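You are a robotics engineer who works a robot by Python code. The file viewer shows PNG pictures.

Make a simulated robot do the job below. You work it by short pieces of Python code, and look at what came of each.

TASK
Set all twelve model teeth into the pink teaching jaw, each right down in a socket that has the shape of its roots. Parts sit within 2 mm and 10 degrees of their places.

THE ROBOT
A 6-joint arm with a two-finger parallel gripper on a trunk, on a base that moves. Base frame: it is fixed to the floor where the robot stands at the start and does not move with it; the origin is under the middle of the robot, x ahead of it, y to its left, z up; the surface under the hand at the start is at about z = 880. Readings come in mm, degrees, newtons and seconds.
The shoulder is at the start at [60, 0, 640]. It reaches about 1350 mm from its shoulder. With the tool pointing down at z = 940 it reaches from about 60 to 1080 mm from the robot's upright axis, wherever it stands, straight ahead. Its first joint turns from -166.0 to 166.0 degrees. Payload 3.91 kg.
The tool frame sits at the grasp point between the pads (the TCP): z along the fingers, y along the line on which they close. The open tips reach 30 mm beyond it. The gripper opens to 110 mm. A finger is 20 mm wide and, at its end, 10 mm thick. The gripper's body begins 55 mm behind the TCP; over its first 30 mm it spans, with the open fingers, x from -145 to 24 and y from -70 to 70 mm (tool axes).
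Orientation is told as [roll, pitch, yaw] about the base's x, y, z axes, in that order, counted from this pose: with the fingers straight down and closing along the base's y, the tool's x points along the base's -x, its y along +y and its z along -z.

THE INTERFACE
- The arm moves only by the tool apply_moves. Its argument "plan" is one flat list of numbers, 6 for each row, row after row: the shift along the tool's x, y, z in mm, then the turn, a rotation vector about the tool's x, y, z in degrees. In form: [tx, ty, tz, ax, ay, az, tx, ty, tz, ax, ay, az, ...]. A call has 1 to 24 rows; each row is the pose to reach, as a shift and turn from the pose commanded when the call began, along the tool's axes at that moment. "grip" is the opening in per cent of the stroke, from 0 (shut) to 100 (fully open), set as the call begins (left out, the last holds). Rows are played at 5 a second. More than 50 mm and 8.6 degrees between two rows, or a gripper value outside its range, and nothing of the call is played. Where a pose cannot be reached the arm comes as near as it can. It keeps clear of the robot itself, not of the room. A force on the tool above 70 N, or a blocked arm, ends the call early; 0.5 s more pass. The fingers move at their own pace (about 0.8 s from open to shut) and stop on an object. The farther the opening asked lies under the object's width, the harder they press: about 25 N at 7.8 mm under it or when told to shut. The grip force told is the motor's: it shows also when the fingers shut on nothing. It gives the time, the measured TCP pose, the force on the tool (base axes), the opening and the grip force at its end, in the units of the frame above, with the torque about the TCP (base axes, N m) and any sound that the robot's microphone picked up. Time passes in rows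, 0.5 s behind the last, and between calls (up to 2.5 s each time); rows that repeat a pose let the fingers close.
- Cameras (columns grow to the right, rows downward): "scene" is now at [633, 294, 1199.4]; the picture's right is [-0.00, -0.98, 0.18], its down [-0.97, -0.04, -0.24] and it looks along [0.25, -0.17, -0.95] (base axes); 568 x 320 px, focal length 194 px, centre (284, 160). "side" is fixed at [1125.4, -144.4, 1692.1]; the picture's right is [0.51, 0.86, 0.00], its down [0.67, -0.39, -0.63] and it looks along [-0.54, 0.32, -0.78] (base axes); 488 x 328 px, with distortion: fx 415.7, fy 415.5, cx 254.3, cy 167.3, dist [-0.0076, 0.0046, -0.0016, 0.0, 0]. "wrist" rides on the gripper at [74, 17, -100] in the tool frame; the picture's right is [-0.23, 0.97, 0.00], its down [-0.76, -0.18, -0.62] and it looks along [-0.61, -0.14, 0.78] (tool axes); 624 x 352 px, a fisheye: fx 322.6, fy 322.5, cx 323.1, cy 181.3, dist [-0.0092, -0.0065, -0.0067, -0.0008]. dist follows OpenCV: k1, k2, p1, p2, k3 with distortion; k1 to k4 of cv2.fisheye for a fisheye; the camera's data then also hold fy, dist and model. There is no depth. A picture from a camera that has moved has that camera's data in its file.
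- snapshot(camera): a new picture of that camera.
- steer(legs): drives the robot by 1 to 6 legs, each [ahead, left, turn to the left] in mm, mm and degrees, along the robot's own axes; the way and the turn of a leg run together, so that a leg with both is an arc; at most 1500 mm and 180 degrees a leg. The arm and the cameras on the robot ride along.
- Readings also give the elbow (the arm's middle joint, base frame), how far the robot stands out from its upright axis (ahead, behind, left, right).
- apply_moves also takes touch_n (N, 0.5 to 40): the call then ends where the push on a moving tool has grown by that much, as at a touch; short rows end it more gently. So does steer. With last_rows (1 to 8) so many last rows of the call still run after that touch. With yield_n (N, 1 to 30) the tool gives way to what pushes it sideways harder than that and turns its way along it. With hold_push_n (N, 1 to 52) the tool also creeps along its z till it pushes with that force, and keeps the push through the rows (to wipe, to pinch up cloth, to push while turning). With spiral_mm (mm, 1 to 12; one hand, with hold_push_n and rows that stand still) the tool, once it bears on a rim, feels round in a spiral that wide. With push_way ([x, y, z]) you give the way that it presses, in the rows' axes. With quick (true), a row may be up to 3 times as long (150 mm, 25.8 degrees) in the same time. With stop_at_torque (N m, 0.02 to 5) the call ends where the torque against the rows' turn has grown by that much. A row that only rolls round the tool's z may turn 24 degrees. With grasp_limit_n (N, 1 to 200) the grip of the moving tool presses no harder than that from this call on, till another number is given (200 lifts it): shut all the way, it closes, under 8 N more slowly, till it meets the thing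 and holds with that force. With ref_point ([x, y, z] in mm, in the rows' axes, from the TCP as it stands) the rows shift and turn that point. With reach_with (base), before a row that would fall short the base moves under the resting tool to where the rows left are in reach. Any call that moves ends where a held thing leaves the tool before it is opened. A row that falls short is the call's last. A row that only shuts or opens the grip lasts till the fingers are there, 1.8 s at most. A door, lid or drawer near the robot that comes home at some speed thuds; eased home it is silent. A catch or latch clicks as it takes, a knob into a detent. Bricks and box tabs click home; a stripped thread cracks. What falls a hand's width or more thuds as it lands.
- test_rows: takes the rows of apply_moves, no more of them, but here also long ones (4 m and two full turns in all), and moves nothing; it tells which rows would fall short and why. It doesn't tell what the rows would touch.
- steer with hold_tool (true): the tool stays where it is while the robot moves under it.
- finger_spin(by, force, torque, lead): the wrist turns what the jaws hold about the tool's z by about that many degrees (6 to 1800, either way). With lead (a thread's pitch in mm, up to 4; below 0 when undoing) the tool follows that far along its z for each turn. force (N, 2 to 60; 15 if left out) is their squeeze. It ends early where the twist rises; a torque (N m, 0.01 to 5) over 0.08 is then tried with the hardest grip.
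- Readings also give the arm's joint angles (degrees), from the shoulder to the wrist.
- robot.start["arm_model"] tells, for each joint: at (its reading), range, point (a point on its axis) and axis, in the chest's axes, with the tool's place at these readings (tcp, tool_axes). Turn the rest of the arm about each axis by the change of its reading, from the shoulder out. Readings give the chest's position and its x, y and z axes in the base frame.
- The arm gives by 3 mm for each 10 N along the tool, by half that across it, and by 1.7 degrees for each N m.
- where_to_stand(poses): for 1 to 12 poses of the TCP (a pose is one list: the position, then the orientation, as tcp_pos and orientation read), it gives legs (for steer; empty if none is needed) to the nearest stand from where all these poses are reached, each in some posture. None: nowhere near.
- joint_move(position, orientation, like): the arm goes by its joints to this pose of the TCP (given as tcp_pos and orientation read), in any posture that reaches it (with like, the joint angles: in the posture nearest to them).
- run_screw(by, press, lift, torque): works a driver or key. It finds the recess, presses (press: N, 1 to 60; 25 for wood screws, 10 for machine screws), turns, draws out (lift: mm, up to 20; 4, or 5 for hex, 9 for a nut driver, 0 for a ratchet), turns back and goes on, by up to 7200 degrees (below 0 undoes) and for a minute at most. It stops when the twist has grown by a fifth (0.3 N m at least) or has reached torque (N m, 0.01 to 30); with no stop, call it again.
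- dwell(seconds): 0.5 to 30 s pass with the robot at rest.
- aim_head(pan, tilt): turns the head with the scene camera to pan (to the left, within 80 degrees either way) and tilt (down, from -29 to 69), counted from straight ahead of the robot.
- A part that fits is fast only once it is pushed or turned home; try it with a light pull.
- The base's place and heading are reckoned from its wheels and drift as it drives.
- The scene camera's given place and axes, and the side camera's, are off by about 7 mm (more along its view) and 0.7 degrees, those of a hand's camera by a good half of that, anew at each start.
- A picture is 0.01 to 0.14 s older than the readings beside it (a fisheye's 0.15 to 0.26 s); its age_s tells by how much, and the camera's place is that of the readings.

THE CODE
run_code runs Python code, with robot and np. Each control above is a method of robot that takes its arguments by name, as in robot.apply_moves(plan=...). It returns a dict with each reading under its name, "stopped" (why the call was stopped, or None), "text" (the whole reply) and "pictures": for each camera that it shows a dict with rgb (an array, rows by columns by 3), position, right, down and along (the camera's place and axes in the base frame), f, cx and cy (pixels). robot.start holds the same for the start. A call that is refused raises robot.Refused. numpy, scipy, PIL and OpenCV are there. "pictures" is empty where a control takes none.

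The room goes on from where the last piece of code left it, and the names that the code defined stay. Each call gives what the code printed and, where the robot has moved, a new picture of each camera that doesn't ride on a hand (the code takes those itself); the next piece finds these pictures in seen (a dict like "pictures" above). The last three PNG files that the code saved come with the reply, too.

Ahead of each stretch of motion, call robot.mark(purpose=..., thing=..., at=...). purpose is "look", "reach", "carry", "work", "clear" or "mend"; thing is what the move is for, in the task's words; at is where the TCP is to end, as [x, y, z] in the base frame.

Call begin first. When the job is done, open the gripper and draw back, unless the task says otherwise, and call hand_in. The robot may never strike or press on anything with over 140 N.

Request:
begin()

```text
The code runs in /workdir/runs/start0.
clock: 0.0
tcp_pos: [499.1, 308.8, 1156.1]
orientation: [-0.1, 0.1, -0.1]
contact_force: [0.0, 0.5, 0.0]
torque: [-0.02, -0.01, 0.03]
opening: 110.0
grip_force: 0.1
joint angles: [-35.3, -4.4, 0.0, 85.6, 0.0, 98.7, 35.3]
elbow: [62.2, 1.2, 1234.7]
robot x, y, heading: [0.6, 2.1, -0.3]
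stands out: [646.0, 305.0, 380.0, 305.0]
chest position: [60.6, 0.1, 638.9]
chest axes: [[1.0, 0.0, -0.0023], [0.0, 1.0, -0.001], [0.0023, 0.001, 1.0]]
head pan, tilt: [-10.2, -14.4]
at 0 s; pictures: scene, side
```

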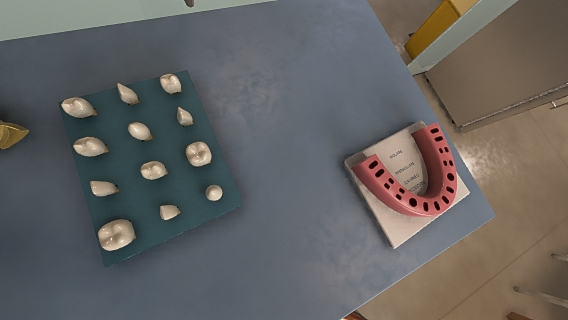

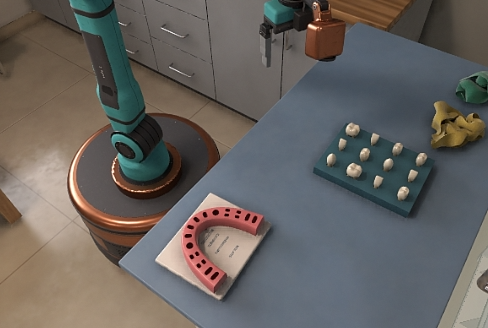

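```python
import numpy as np, cv2, json
from PIL import Image
s=robot.start
for k,v in s.items():
    if k!='pictures' and k!='text': print(k,v)
for k,p in s['pictures'].items():
    print(k,{a:(b if a!='rgb' else b.shape) for a,b in p.items()})
def save(img,name,scale=1,box=None):
    im=img
    if box is not None:
        x0,y0,x1,y1=box; im=im[y0:y1,x0:x1]
    im=cv2.resize(im,None,fx=scale,fy=scale,interpolation=cv2.INTER_CUBIC)
    Image.fromarray(im).save(name)
w=robot.snapshot(camera='wrist')
print(w.keys())
print({a:(b if a!='rgb' else b.shape) for a,b in w['pictures']['wrist'].items()})
save(w['pictures']['wrist']['rgb'],'w.png',2)
save(s['pictures']['scene']['rgb'],'a.png',5,(40,50,260,280))
save(s['pictures']['scene']['rgb'],'b.png',7,(330,105,490,260))
```

```text
stopped None
clock 0.0
tcp_pos [499.1, 308.8, 1156.1]
orientation [-0.1, 0.1, -0.1]
contact_force [0.0, 0.5, 0.0]
torque [-0.02, -0.01, 0.03]
opening 110.0
grip_force 0.1
joint angles [-35.3, -4.4, 0.0, 85.6, 0.0, 98.7, 35.3]
elbow [62.2, 1.2, 1234.7]
robot x, y, heading [0.6, 2.1, -0.3]
stands out [646.0, 305.0, 380.0, 305.0]
chest position [60.6, 0.1, 638.9]
chest axes [[1.0, 0.0, -0.0023], [0.0, 1.0, -0.001], [0.0023, 0.001, 1.0]]
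head pan, tilt [-10.2, -14.4]
arm_model {'at': [-35.26, -4.4, 0.0, 85.61, -0.04, 98.69, 35.31], 'range': [[-164.0, 164.0], [-84.0, 118.0], [0.0, 0.0], [2.0, 147.0], [-164.0, 164.0], [-115.0, 115.0], [-172.0, 172.0]], 'point': [[-1.1, -0.5, -149.3], [-1.5, -0.6, 0.7], [-13.0, -8.7, 177.9], [-2.3, -0.8, 595.3], [133.0, 95.0, 668.1], [433.2, 307.2, 725.8], [433.5, 307.3, 655.8]], 'axis': [[0.0023, 0.001, -1.0], [-0.5773, 0.8165, -0.0005], [0.0, 0.0, 0.0], [-0.5773, 0.8165, -0.0005], [0.8066, 0.5704, 0.1551], [-0.5773, 0.8166, -0.0012], [0.0041, 0.0014, -1.0]], 'slides': [False, False, False, False, False, False, False], 'tcp': [434.0, 307.5, 520.8], 'tool_axes': [[-1.0, 0.0009, -0.0041], [0.0009, 1.0, 0.0014], [0.0041, 0.0014, -1.0]]}
scene {'position': array([ 633. ,  294. , 1199.4]), 'right': array([-8.000e-04, -9.842e-01,  1.768e-01]), 'down': array([-0.9686, -0.0432, -0.2448]), 'along': array([ 0.2486, -0.1714, -0.9533]), 'f': 193.5, 'cx': 284.0, 'cy': 160.0, 'age_s': 0.052, 'rgb': (320, 568, 3)}
wrist {'position': array([ 424.1,  326.8, 1257.9]), 'right': array([ 2.275e-01,  9.737e-01, -9.000e-04]), 'down': array([ 0.7618, -0.1774,  0.6231]), 'along': array([ 0.6066, -0.1424, -0.7822]), 'f': 322.6, 'cx': 323.1, 'cy': 181.3, 'fy': 322.5, 'dist': array([-0.0092, -0.0065, -0.0067, -0.0008]), 'model': 'fisheye', 'age_s': 0.174, 'rgb': (352, 624, 3)}
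side {'position': array([1125.4, -144.4, 1692.1]), 'right': array([0.5059, 0.8626, 0.    ]), 'down': array([ 0.6713, -0.3937, -0.6279]), 'along': array([-0.5416,  0.3177, -0.7783]), 'f': 415.7, 'cx': 254.3, 'cy': 167.3, 'fy': 415.5, 'dist': array([-0.0076,  0.0046, -0.0016,  0.    ,  0.    ]), 'model': 'radial', 'age_s': 0.048, 'rgb': (328, 488, 3)}
dict_keys(['stopped', 'text', 'taken', 'pictures'])
{'position': array([ 424.1,  326.8, 1257.9]), 'right': array([ 2.275e-01,  9.737e-01, -9.000e-04]), 'down': array([ 0.7618, -0.1774,  0.6231]), 'along': array([ 0.6066, -0.1424, -0.7822]), 'f': 322.6, 'cx': 323.1, 'cy': 181.3, 'fy': 322.5, 'dist': array([-0.0092, -0.0065, -0.0067, -0.0008]), 'model': 'fisheye', 'age_s': 0.174, 'rgb': (352, 624, 3)}
at 0 s; pictures: w.png, a.png, b.png
```

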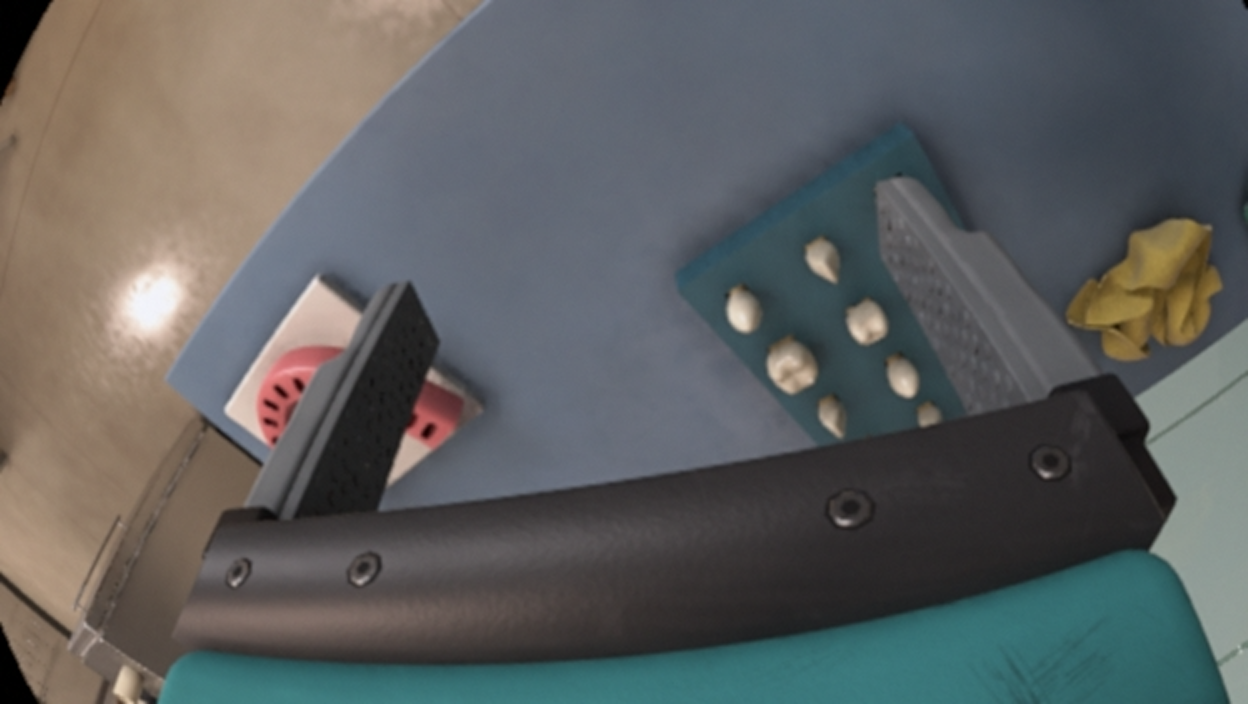

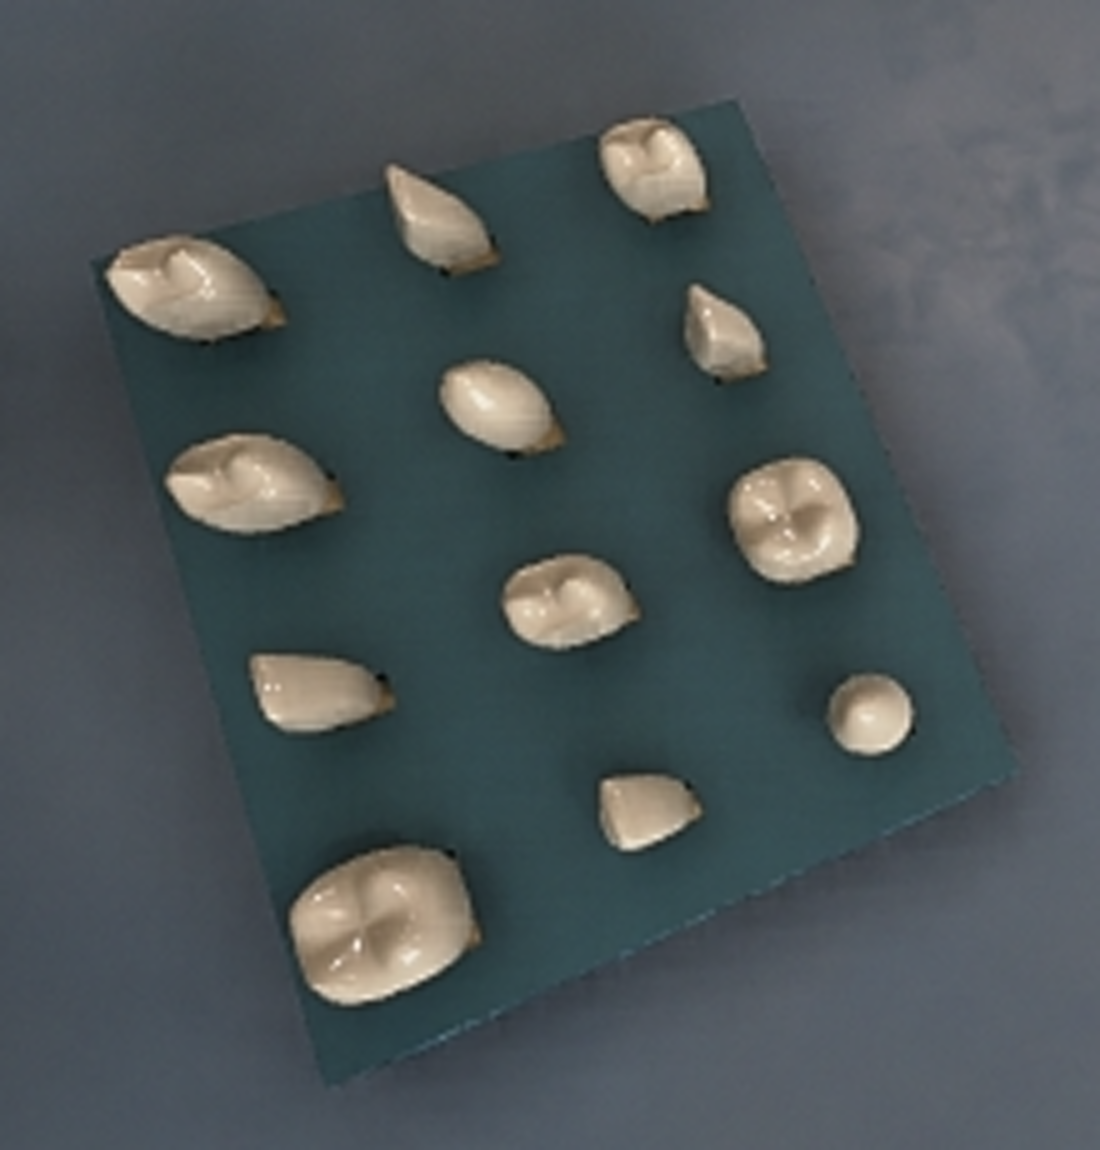

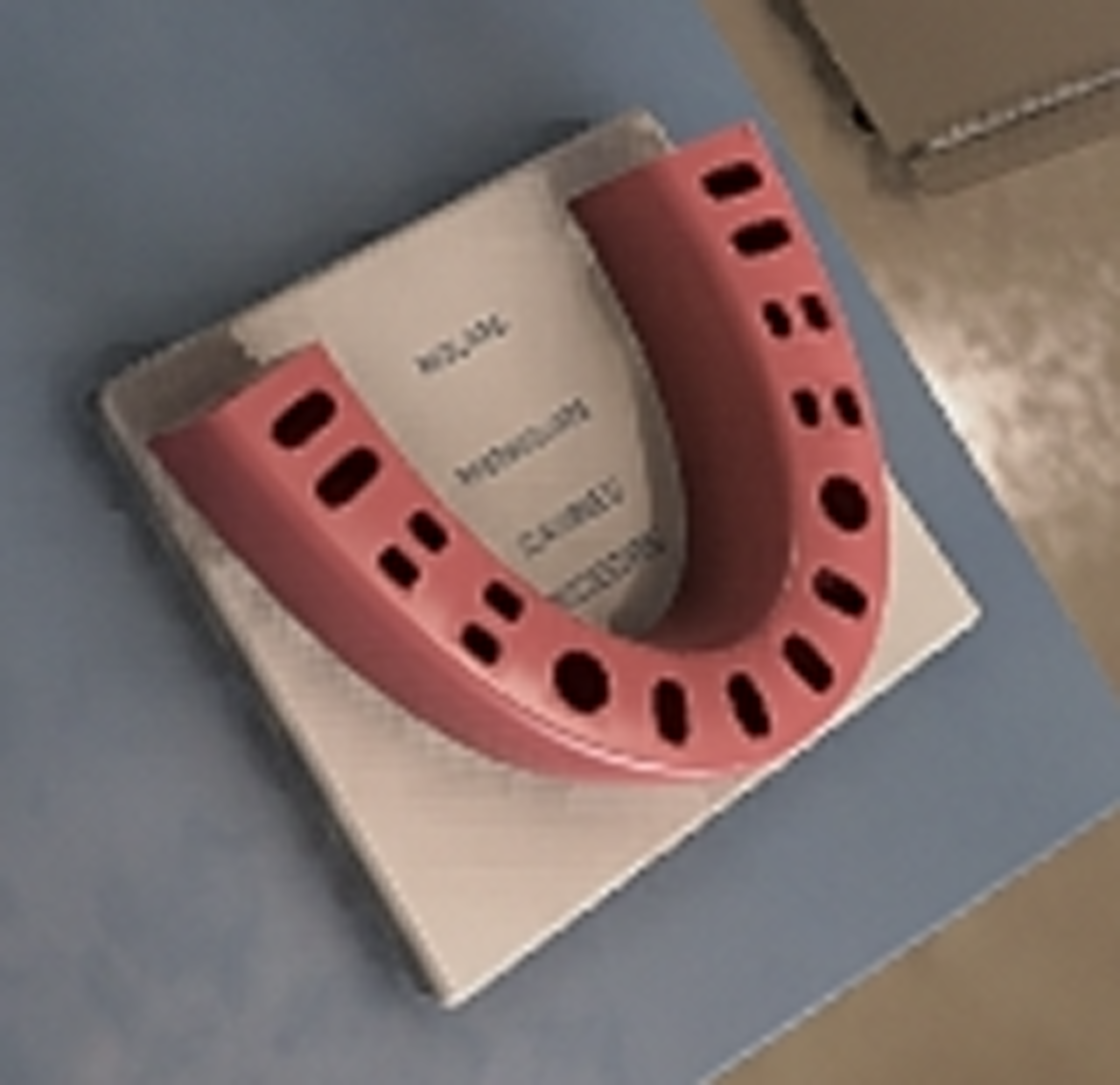

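```python
def snap(cam,n=1):
    acc=None
    for i in range(n):
        p=robot.snapshot(camera=cam)['pictures'][cam]
        a=p['rgb'].astype(np.float32)
        acc=a if acc is None else acc+a
    p=dict(p); p['f32']=acc/n; p['rgb']=np.clip(acc/n+0.5,0,255).astype(np.uint8)
    return p
import time
t=time.time()
side0=snap('side',8); scene0=snap('scene',8); wrist0=snap('wrist',8)
print(time.time()-t)
save(side0['rgb'],'a.png',8,(300,105,445,225))
save(side0['rgb'],'b.png',8,(145,185,285,310))
save(side0['rgb'],'c.png',8,(240,0,380,90))
print(robot.snapshot(camera='scene')['text'])
```

```text
7.270591497421265
taken
at 0 s; pictures: a.png, b.png, c.png
```

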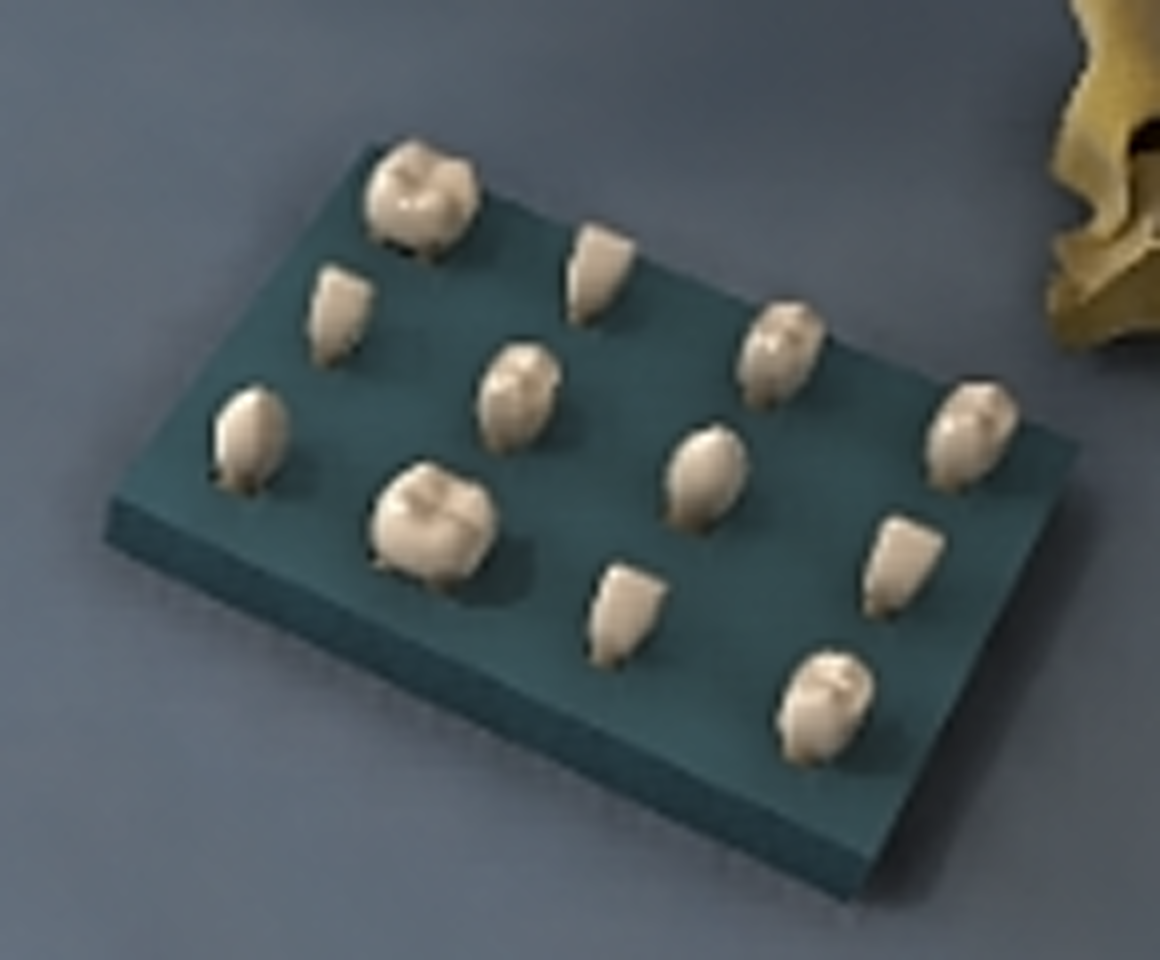

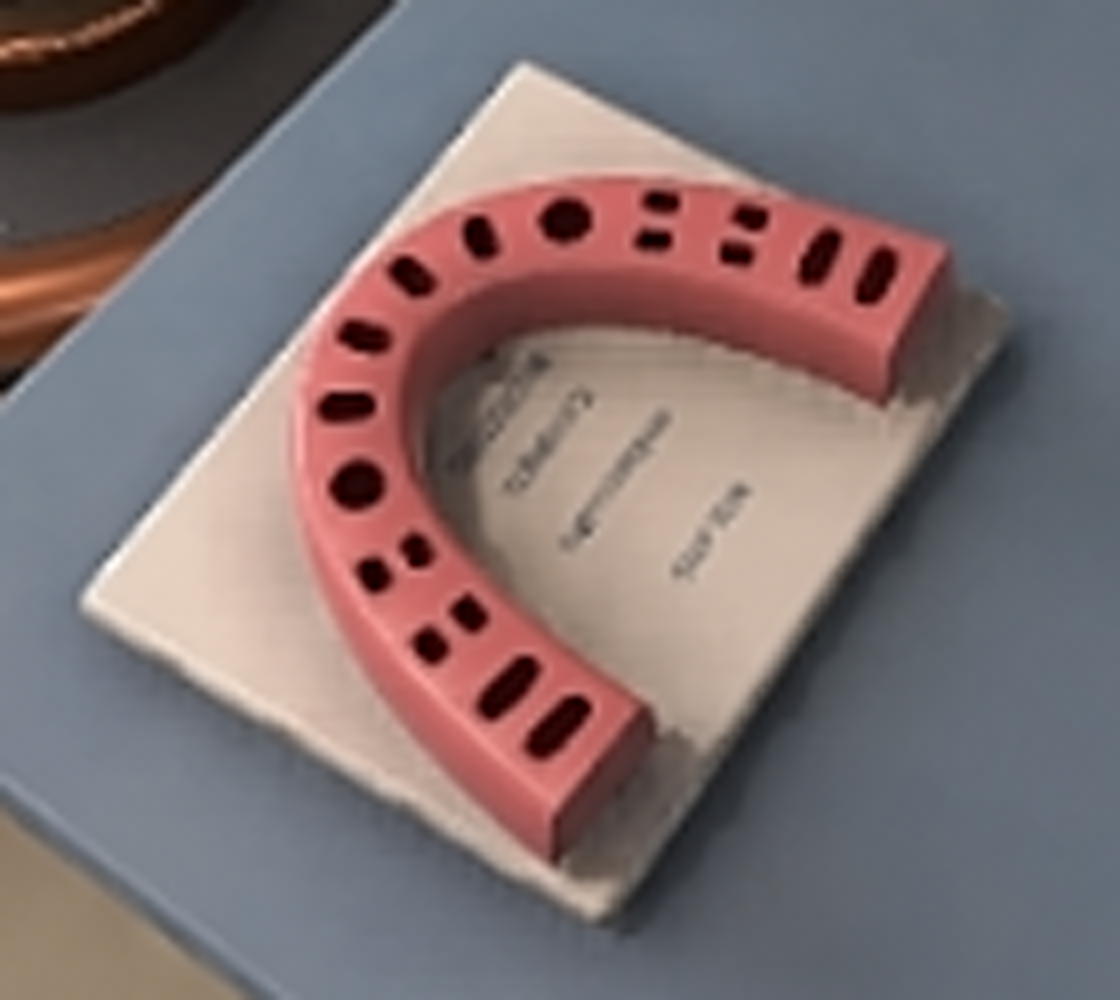

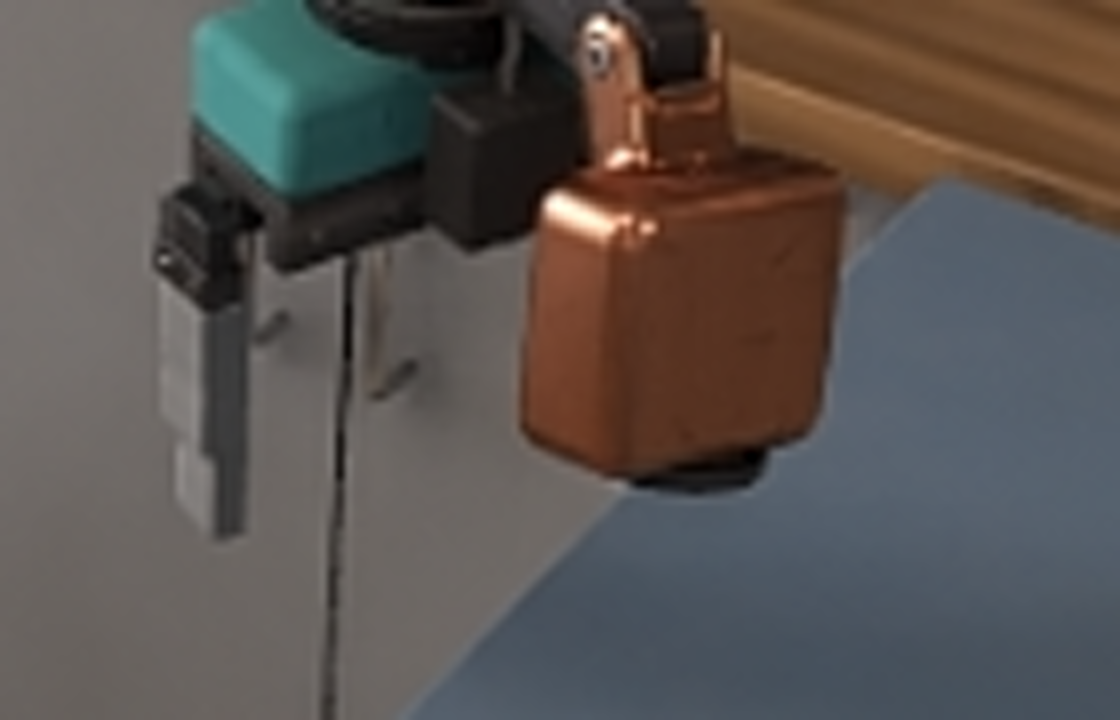

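```python
from scipy.spatial.transform import Rotation as Rot
from scipy.optimize import least_squares
from scipy import ndimage as ndi
def camR(p):
    R=np.stack([p['right'],p['down'],p['along']],1).astype(float)
    u,_,vt=np.linalg.svd(R); return u@vt
def proj_c(p,Xc):
    Xc=np.atleast_2d(Xc); fx=p['f']; fy=p.get('fy',fx); m=p.get('model')
    if m=='fisheye':
        r=np.hypot(Xc[:,0],Xc[:,1])+1e-12; th=np.arctan2(r,Xc[:,2]); k=p['dist']
        td=th*(1+k[0]*th**2+k[1]*th**4+k[2]*th**6+k[3]*th**8)
        x=td*Xc[:,0]/r; y=td*Xc[:,1]/r
    else:
        x=Xc[:,0]/Xc[:,2]; y=Xc[:,1]/Xc[:,2]
        if m=='radial':
            k1,k2,p1,p2,k3=p['dist']; r2=x*x+y*y; g=1+k1*r2+k2*r2**2+k3*r2**3
            x,y=x*g+2*p1*x*y+p2*(r2+2*x*x), y*g+p1*(r2+2*y*y)+2*p2*x*y
    return np.stack([fx*x+p['cx'],fy*y+p['cy']],1)
def proj(p,X,R=None,C=None):
    R=camR(p) if R is None else R; C=p['position'] if C is None else C
    return proj_c(p,(np.atleast_2d(X)-C)@R)
def ray_c(p,uv):
    uv=np.atleast_2d(uv).astype(float); fx=p['f']; fy=p.get('fy',fx); m=p.get('model')
    x=(uv[:,0]-p['cx'])/fx; y=(uv[:,1]-p['cy'])/fy
    if m=='fisheye':
        td=np.hypot(x,y)+1e-12; th=td.copy(); k=p['dist']
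        for i in range(20): th=td/(1+k[0]*th**2+k[1]*th**4+k[2]*th**6+k[3]*th**8)
        d=np.stack([np.sin(th)*x/td,np.sin(th)*y/td,np.cos(th)],1)
    else:
        if m=='radial':
            k1,k2,p1,p2,k3=p['dist']; xd,yd=x.copy(),y.copy()
            for i in range(20):
                r2=x*x+y*y; g=1+k1*r2+k2*r2**2+k3*r2**3
                x,y=(xd-(2*p1*x*y+p2*(r2+2*x*x)))/g,(yd-(p1*(r2+2*y*y)+2*p2*x*y))/g
        d=np.stack([x,y,np.ones_like(x)],1); d/=np.linalg.norm(d,axis=1)[:,None]
    return d
def ray(p,uv,R=None):
    R=camR(p) if R is None else R
    return ray_c(p,uv)@R.T
def onz(p,uv,z,R=None,C=None):
    C=p['position'] if C is None else C
    d=ray(p,uv,R); return C+d*((z-C[2])/d[:,2])[:,None]
def tri(obs):
    A=np.zeros((3,3)); b=np.zeros(3)
    for p,uv in obs:
        d=ray(p,uv)[0]; M=np.eye(3)-np.outer(d,d); A+=M; b+=M@p['position']
    X=np.linalg.solve(A,b)
    e=[np.linalg.norm(np.cross(X-p['position'],ray(p,uv)[0])) for p,uv in obs]
    return X,e
def holes(p,box,thr=95):
    x0,y0,x1,y1=box; S=6
    im=cv2.resize(p['f32'][y0:y1,x0:x1],None,fx=S,fy=S,interpolation=cv2.INTER_CUBIC)
    r,g,b=im[...,0],im[...,1],im[...,2]
    m=(r<thr)&(g<45)&(r>g*1.5)
    lab,n=ndi.label(m); out=[]
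    for i in range(1,n+1):
        yy,xx=np.nonzero(lab==i)
        if len(xx)<4*S*S or len(xx)>150*S*S: continue
        if r[yy,xx].min()>55: continue
        out.append([(xx.mean()+.5)/S-.5+x0,(yy.mean()+.5)/S-.5+y0,len(xx)/S/S])
    return np.array(out)
np.set_printoptions(precision=2,suppress=True,linewidth=170)
h1=holes(scene0,(330,105,490,260)); h2=holes(side0,(145,185,285,310))
print(h1);print(h2)
```

```text
[[434.08 130.36  27.33]
 [438.22 138.47  27.67]
 [445.93 149.17  11.11]
 [440.54 150.16  12.11]
 [450.56 162.7   12.33]
 [372.88 164.43  42.64]
 [444.79 162.75  13.06]
 [379.2  172.66  43.11]
 [450.14 176.46  37.11]
 [390.65 180.45  18.03]
 [386.48 185.56  18.75]
 [449.46 189.31  28.28]
 [401.45 190.39  17.86]
 [398.23 196.5   18.5 ]
 [444.9  199.24  29.69]
 [412.59 201.92  50.17]
 [436.4  205.25  31.53]
 [425.35 206.11  32.92]]
[[153.35 186.98  23.36]
 [227.22 209.74   8.36]
 [215.22 212.11  24.44]
 [238.4  211.73   8.78]
 [204.49 214.29  15.78]
 [226.23 214.55   8.28]
 [246.99 216.68  20.94]
 [236.54 216.3    8.33]
 [254.09 219.1   21.22]
 [195.99 219.16  17.19]
 [207.5  226.32  18.97]
 [190.07 226.69  16.83]
 [187.85 235.34  20.08]
 [189.24 245.18  29.53]
 [196.64 253.39  10.53]
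 [191.26 256.37  11.83]
 [203.17 261.26  12.14]
 [198.32 265.26  11.86]
 [208.06 270.5   29.78]
 [214.27 275.36  31.31]]
at 0 s; pictures: none, as the robot has not moved
```

```python
# order: from left-arm (y+) molar round to right-arm molar. premolars: inner, outer
o1=[5,7,9,10,12,13,15,17,16,14,11,8,6,4,3,2,1,0]
o2=[8,6,7,3,5,1,2,4,9,11,12,13,14,15,16,17,18,19]
H1=h1[o1,:2]; H2=h2[o2,:2]
HX=[]
for a,b in zip(H1,H2):
    X,e=tri([(scene0,a),(side0,b)]); HX.append(X); print(X,np.round(e,1))
HX=np.array(HX)
def up(pt,box,S): return np.array([(pt[0]+.5)/S-.5+box[0],(pt[1]+.5)/S-.5+box[1]])
sa=lambda p:up(p,(40,50),5); sb=lambda p:up(p,(300,105),8)
print('tray')
for a,b in [((90,262),(1080,445)),((737,98),(866,862)),((1020,770),(110,497)),((330,1088),(368,143))]:
    print(tri([(scene0,sa(a)),(side0,sb(b))]))
print('tips')
for a,b in [((855,712),(258,392)),((365,925),(418,182)),((783,513),(432,505)),((258,684),(612,232)),((607,808),(347,275))]:
    print(tri([(scene0,sa(a)),(side0,sb(b))]))
sa=lambda p:up(p,(330,105),7); sb=lambda p:up(p,(145,185),8)
print('plate')
for a,b in [((450,1008),(522,60)),((982,612),(82,600)),((642,108),(600,915)),((100,385),(1015,315))]:
    print(tri([(scene0,sa(a)),(side0,sb(b))]))
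```

```text
[708.08  96.18 917.63] [3.5 3.5]
[694.62  86.14 917.32] [3.5 3.5]
[682.19  66.99 917.48] [3.5 3.5]
[673.74  76.17 917.58] [3.7 3.7]
[666.43  49.71 917.48] [3.7 3.7]
[656.48  57.51 917.64] [3.7 3.7]
[648.13  31.98 917.15] [3.8 3.8]
[641.43   9.17 917.29] [3.7 3.7]
[643.04 -12.38 917.26] [3.9 3.9]
[653.29 -31.63 917.02] [4.2 4.2]
[670.3  -44.78 917.26] [4.3 4.3]
[692.98 -52.19 917.07] [4.4 4.4]
[717.8  -47.21 916.89] [4.5 4.5]
[718.39 -59.6  916.99] [4.5 4.5]
[740.98 -43.49 917.3 ] [4.3 4.3]
[743.71 -55.84 917.14] [4.4 4.4]
[763.87 -44.08 917.01] [4.5 4.5]
[779.54 -38.26 917.31] [4.5 4.5]
tray
(array([782.66, 571.81, 900.34]), [np.float64(3.336469801628931), np.float64(3.3364698016290055)])
(array([861.82, 407.45, 900.38]), [np.float64(3.01639236706192), np.float64(3.0163923670621218)])
(array([643.52, 303.04, 899.16]), [np.float64(2.698593715756676), np.float64(2.698593715756773)])
(array([564.86, 465.89, 900.45]), [np.float64(1.7340064627468572), np.float64(1.7340064627466576)])
tips
(array([656.16, 344.08, 936.26]), [np.float64(2.0688265004171567), np.float64(2.0688265004170225)])
(array([605.  , 450.25, 925.72]), [np.float64(0.7906870342123805), np.float64(0.7906870342124426)])
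(array([711.09, 369.74, 924.5 ]), [np.float64(1.4757921480193203), np.float64(1.4757921480193055)])
(array([660.1 , 479.1 , 935.57]), [np.float64(2.361696489005224), np.float64(2.361696489005067)])
(array([631.73, 398.41, 935.25]), [np.float64(0.9721085461640925), np.float64(0.9721085461640624)])
plate
(array([573.01,  53.87, 887.09]), [np.float64(3.544352902147089), np.float64(3.5443529021470246)])
(array([ 670.08, -125.92,  887.79]), [np.float64(5.164975112701347), np.float64(5.164975112701067)])
(array([816.11, -47.91, 887.12]), [np.float64(4.681150838253007), np.float64(4.681150838253065)])
(array([722.69, 131.96, 887.99]), [np.float64(4.027561008186503), np.float64(4.027561008186439)])
at 0 s; pictures: none, as the robot has not moved
```

```python
R0=np.diag([-1.,1,-1])
def Rtool(o): return Rot.from_euler('xyz',o,degrees=True).as_matrix()@R0
Rt=Rtool(s['orientation']); Pt=np.array(s['tcp_pos'])
for nm,p in (('wrist',wrist0),('scene',scene0)):
    print(nm,Rt.T@(p['position']-Pt)); print(np.round(Rt.T@camR(p),4).tolist())
pts=np.array([[x,y,30] for y in (-55,55,-65,65) for x in (10,-10)],float)
uv=proj(wrist0,pts@Rt.T+Pt); print(np.c_[pts,uv])
def show(p,name,S,box,marks=None,gamma=1.0,lines=None,gain=1.0):
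    x0,y0,x1,y1=[int(v) for v in box]; x0=max(x0,0); y0=max(y0,0)
    f=p['f32'] if 'f32' in p else p['rgb'].astype(np.float32)
    im=cv2.resize(f[y0:y1,x0:x1],None,fx=S,fy=S,interpolation=cv2.INTER_CUBIC)
    im=np.ascontiguousarray((np.clip(gain*im/255,0,1)**gamma*255).astype(np.uint8))
    T=lambda u:(int(round((u[0]-x0+.5)*S-.5)),int(round((u[1]-y0+.5)*S-.5)))
    if marks is not None:
        for u in marks: cv2.drawMarker(im,T(u),(0,255,0),cv2.MARKER_CROSS,9,1)
    if lines is not None:
        for L in lines: cv2.polylines(im,[np.array([T(u) for u in L],np.int32)],True,(0,255,255),1,cv2.LINE_AA)
    if name: Image.fromarray(im).save(name)
    return im
show(wrist0,'a.png',8,(100,125,240,275),uv,.6); show(wrist0,'b.png',8,(420,75,590,225),uv,.7)
show(side0,'c.png',3,(0,0,488,328),None,.8);
print(onz(side0,[[460,135],[445,140],[480,140],[475,95]],880)); print(onz(wrist0,[[575,150]],900))
print(tri([(side0,(445,103)),(wrist0,(590,115))]))
```

```text
wrist [  75.21   17.69 -101.7 ]
[[-0.2258, -0.761, -0.6082], [0.9742, -0.1772, -0.14], [-0.0012, -0.6241, 0.7813]]
scene [-133.85  -14.64  -43.51]
[[-0.0006, 0.9681, -0.2506], [-0.9846, -0.0445, -0.1693], [-0.1751, 0.2466, 0.9532]]
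[[ 10.   -55.    30.   209.99 141.72]
 [-10.   -55.    30.   225.14 172.84]
 [ 10.    55.    30.   434.72  95.42]
 [-10.    55.    30.   436.59 132.26]
 [ 10.   -65.    30.   193.35 146.08]
 [-10.   -65.    30.   209.03 176.29]
 [ 10.    65.    30.   454.78  92.42]
 [-10.    65.    30.   455.41 129.08]]
[[743.72 718.84 880.  ]
 [736.32 670.4  880.  ]
 [783.54 750.61 880.  ]
 [652.95 880.69 880.  ]]
[[731.95 686.17 900.  ]]
(array([663.13, 710.08, 918.51]), [np.float64(16.651584711199366), np.float64(16.651584711187663)])
at 0 s; pictures: a.png, b.png, c.png
```

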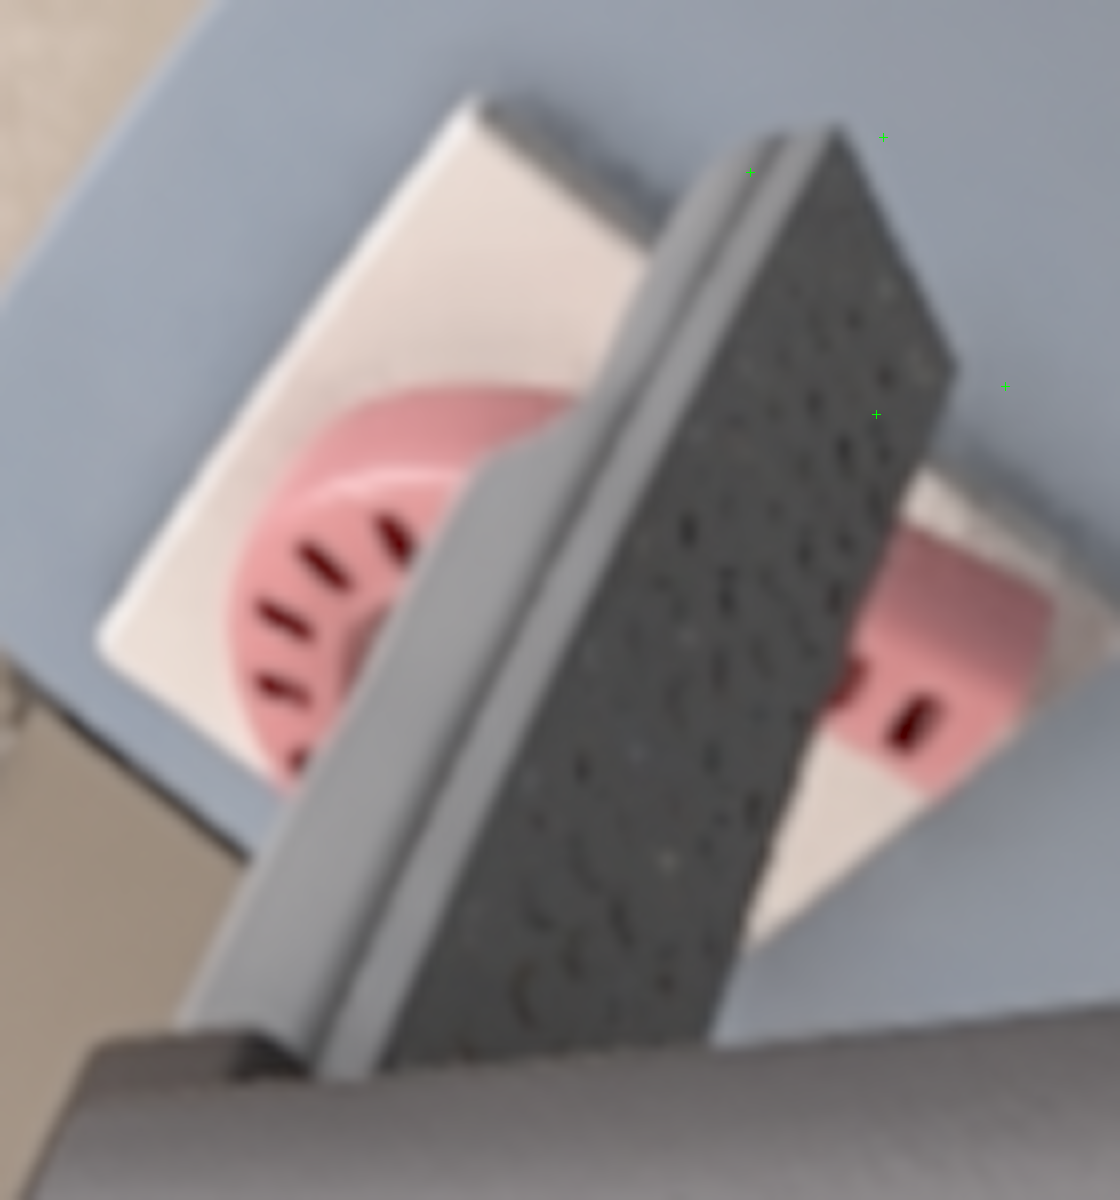

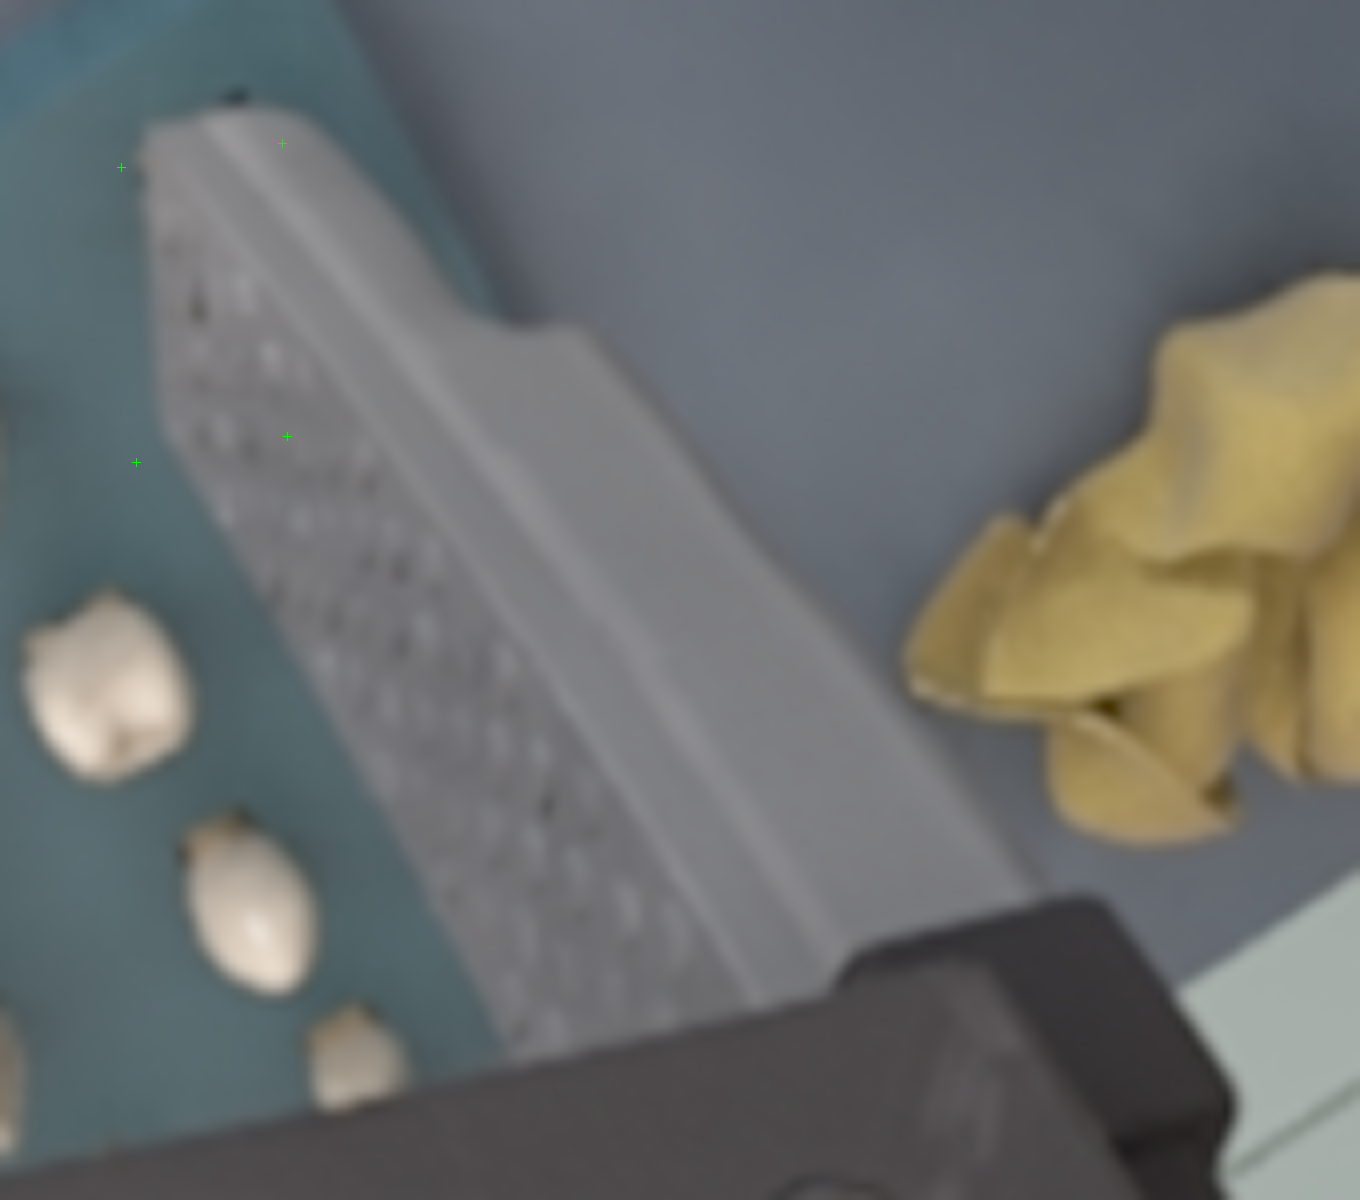

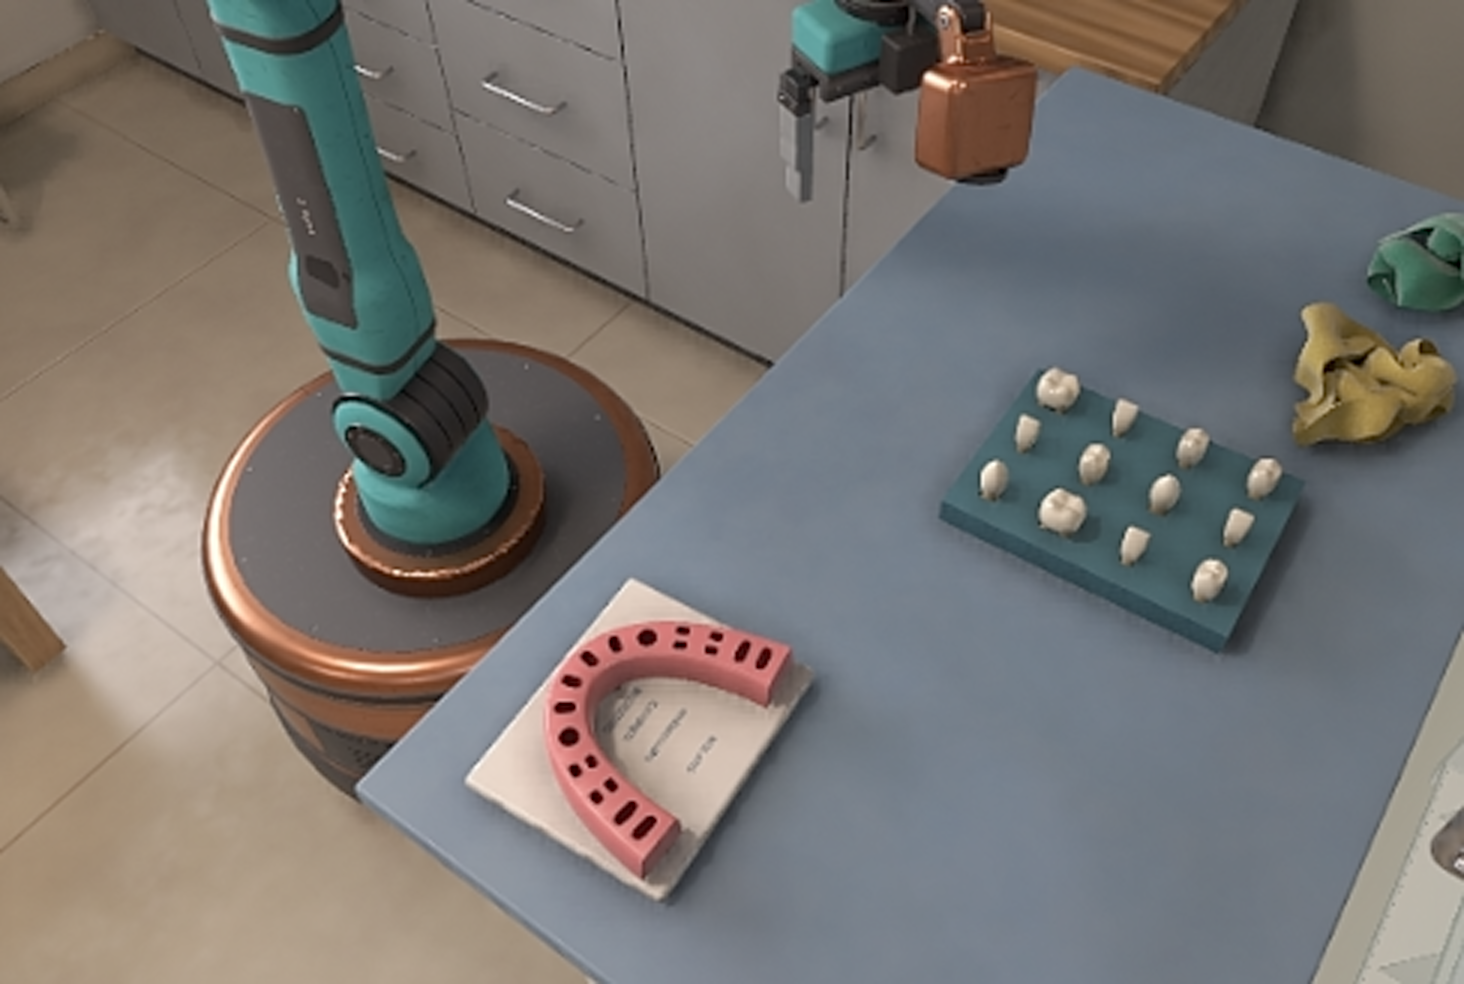

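```python
views=[]
def rec(r,name,n=4,cams=('wrist','scene')):
    v=dict(name=name,P=np.array(r['tcp_pos'],float),o=np.array(r['orientation'],float),opening=r['opening'],q=r['joint angles'],r={k:x for k,x in r.items() if k!='pictures'})
    v['R']=Rtool(v['o'])
    for c in cams: v[c]=snap(c,n)
    v['cmdP']=cmdP.copy(); v['cmdR']=cmdR.copy()
    views.append(v); return v
cmdP=Pt.copy(); cmdR=Rt.copy()
views.append(dict(name='start',P=Pt,o=np.array(s['orientation']),R=Rt,opening=110.,q=s['joint angles'],wrist=wrist0,scene=scene0,side=side0,cmdP=cmdP.copy(),cmdR=cmdR.copy()))
robot.mark(purpose='look',thing='model teeth',at=Pt.tolist())
r=robot.aim_head(pan=0,tilt=25)
print(r['text'])
v=rec(r,'aimed',8)
for nm in ('wrist','scene'):
    p=v[nm]; print(nm,v['R'].T@(p['position']-v['P'])); print(np.round(v['R'].T@camR(p),4).tolist())
show(v['scene'],'a.png',2.5,(0,0,568,320));
```

```text
clock: 1.5
tcp_pos: [499.3, 308.9, 1155.8]
orientation: [-0.2, 0.2, -0.1]
contact_force: [0.4, -0.1, 0.5]
torque: [0.04, 0.01, 0.01]
opening: 110.0
grip_force: 0.0
joint angles: [-35.3, -4.4, 0.0, 85.6, -0.1, 98.7, 35.3]
elbow: [61.8, 2.0, 1236.5]
robot x, y, heading: [0.6, 2.1, -0.3]
stands out: [613.0, 305.0, 380.0, 305.0]
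chest position: [60.6, 0.1, 638.9]
chest axes: [[1.0, 0.0, -0.0023], [0.0, 1.0, -0.001], [0.0023, 0.001, 1.0]]
head pan, tilt: [0.0, 25.0]
wrist [  75.29   17.61 -101.6 ]
[[-0.2257, -0.7605, -0.6088], [0.9742, -0.1776, -0.1393], [-0.0022, -0.6245, 0.781]]
scene [-66.29   0.91 -31.43]
[[-0.0009, 0.9069, 0.4214], [-1.0, -0.0015, 0.001], [0.0015, -0.4214, 0.9069]]
at 1 s; pictures: scene, side, a.png
```

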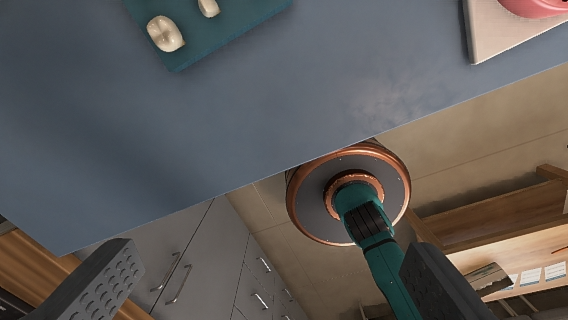

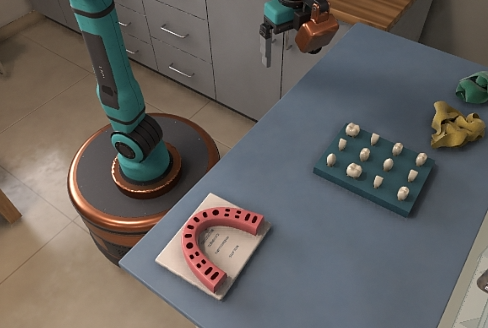

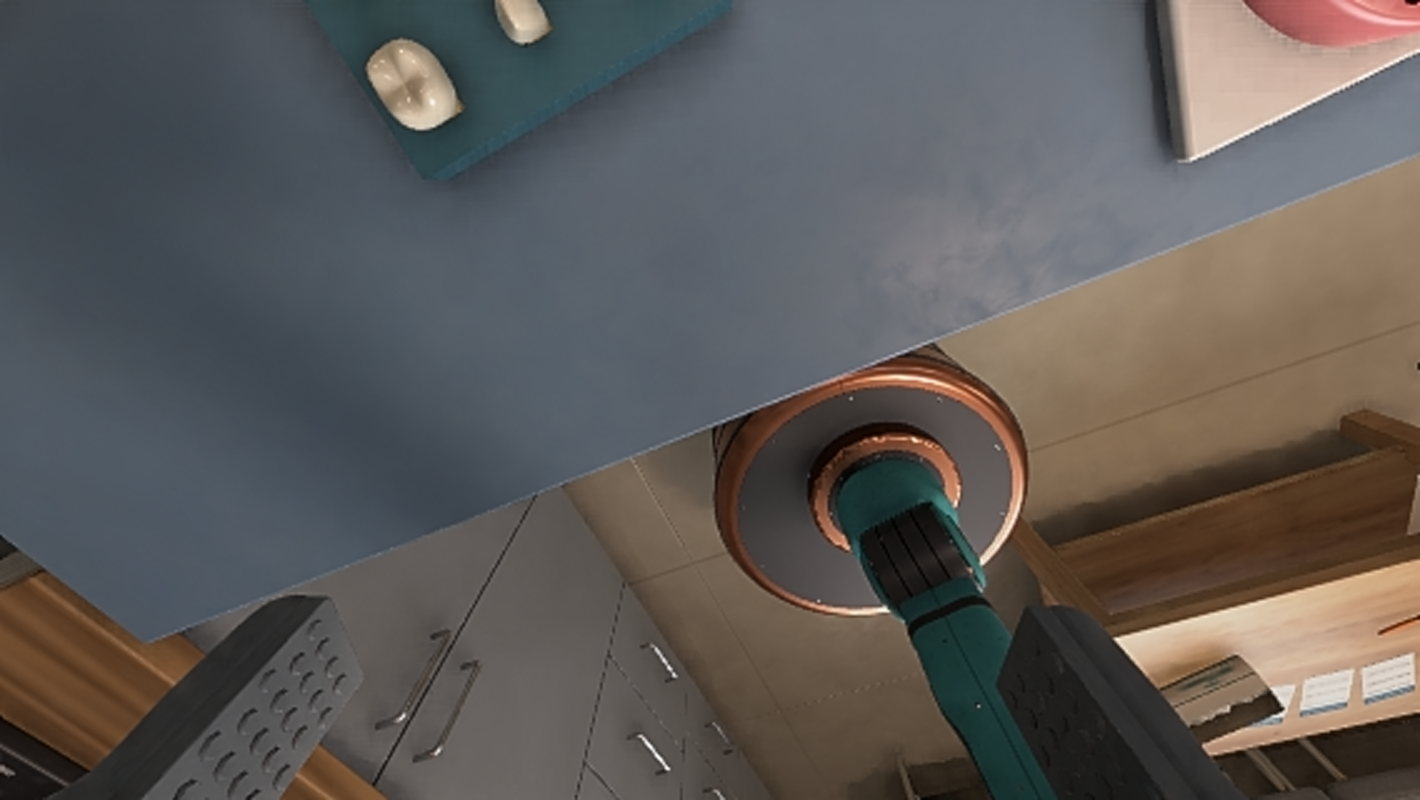

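```python
v=views[1]
uv=proj(v['scene'],pts@v['R'].T+v['P']); print(np.c_[pts,uv])
show(v['scene'],'a.png',9,(20,225,170,320),uv,.6); show(v['scene'],'b.png',9,(380,225,530,320),uv,.5)
show(seen['side'],'c.png',8,(240,0,380,90));
```

```text
[[ 10.   -55.    30.   407.25 255.58]
 [-10.   -55.    30.   420.38 221.52]
 [ 10.    55.    30.   164.99 255.11]
 [-10.    55.    30.   152.42 221.05]
 [ 10.   -65.    30.   429.3  255.63]
 [-10.   -65.    30.   444.78 221.56]
 [ 10.    65.    30.   143.   255.07]
 [-10.    65.    30.   128.1  221.  ]]
at 1 s; pictures: a.png, b.png, c.png
```

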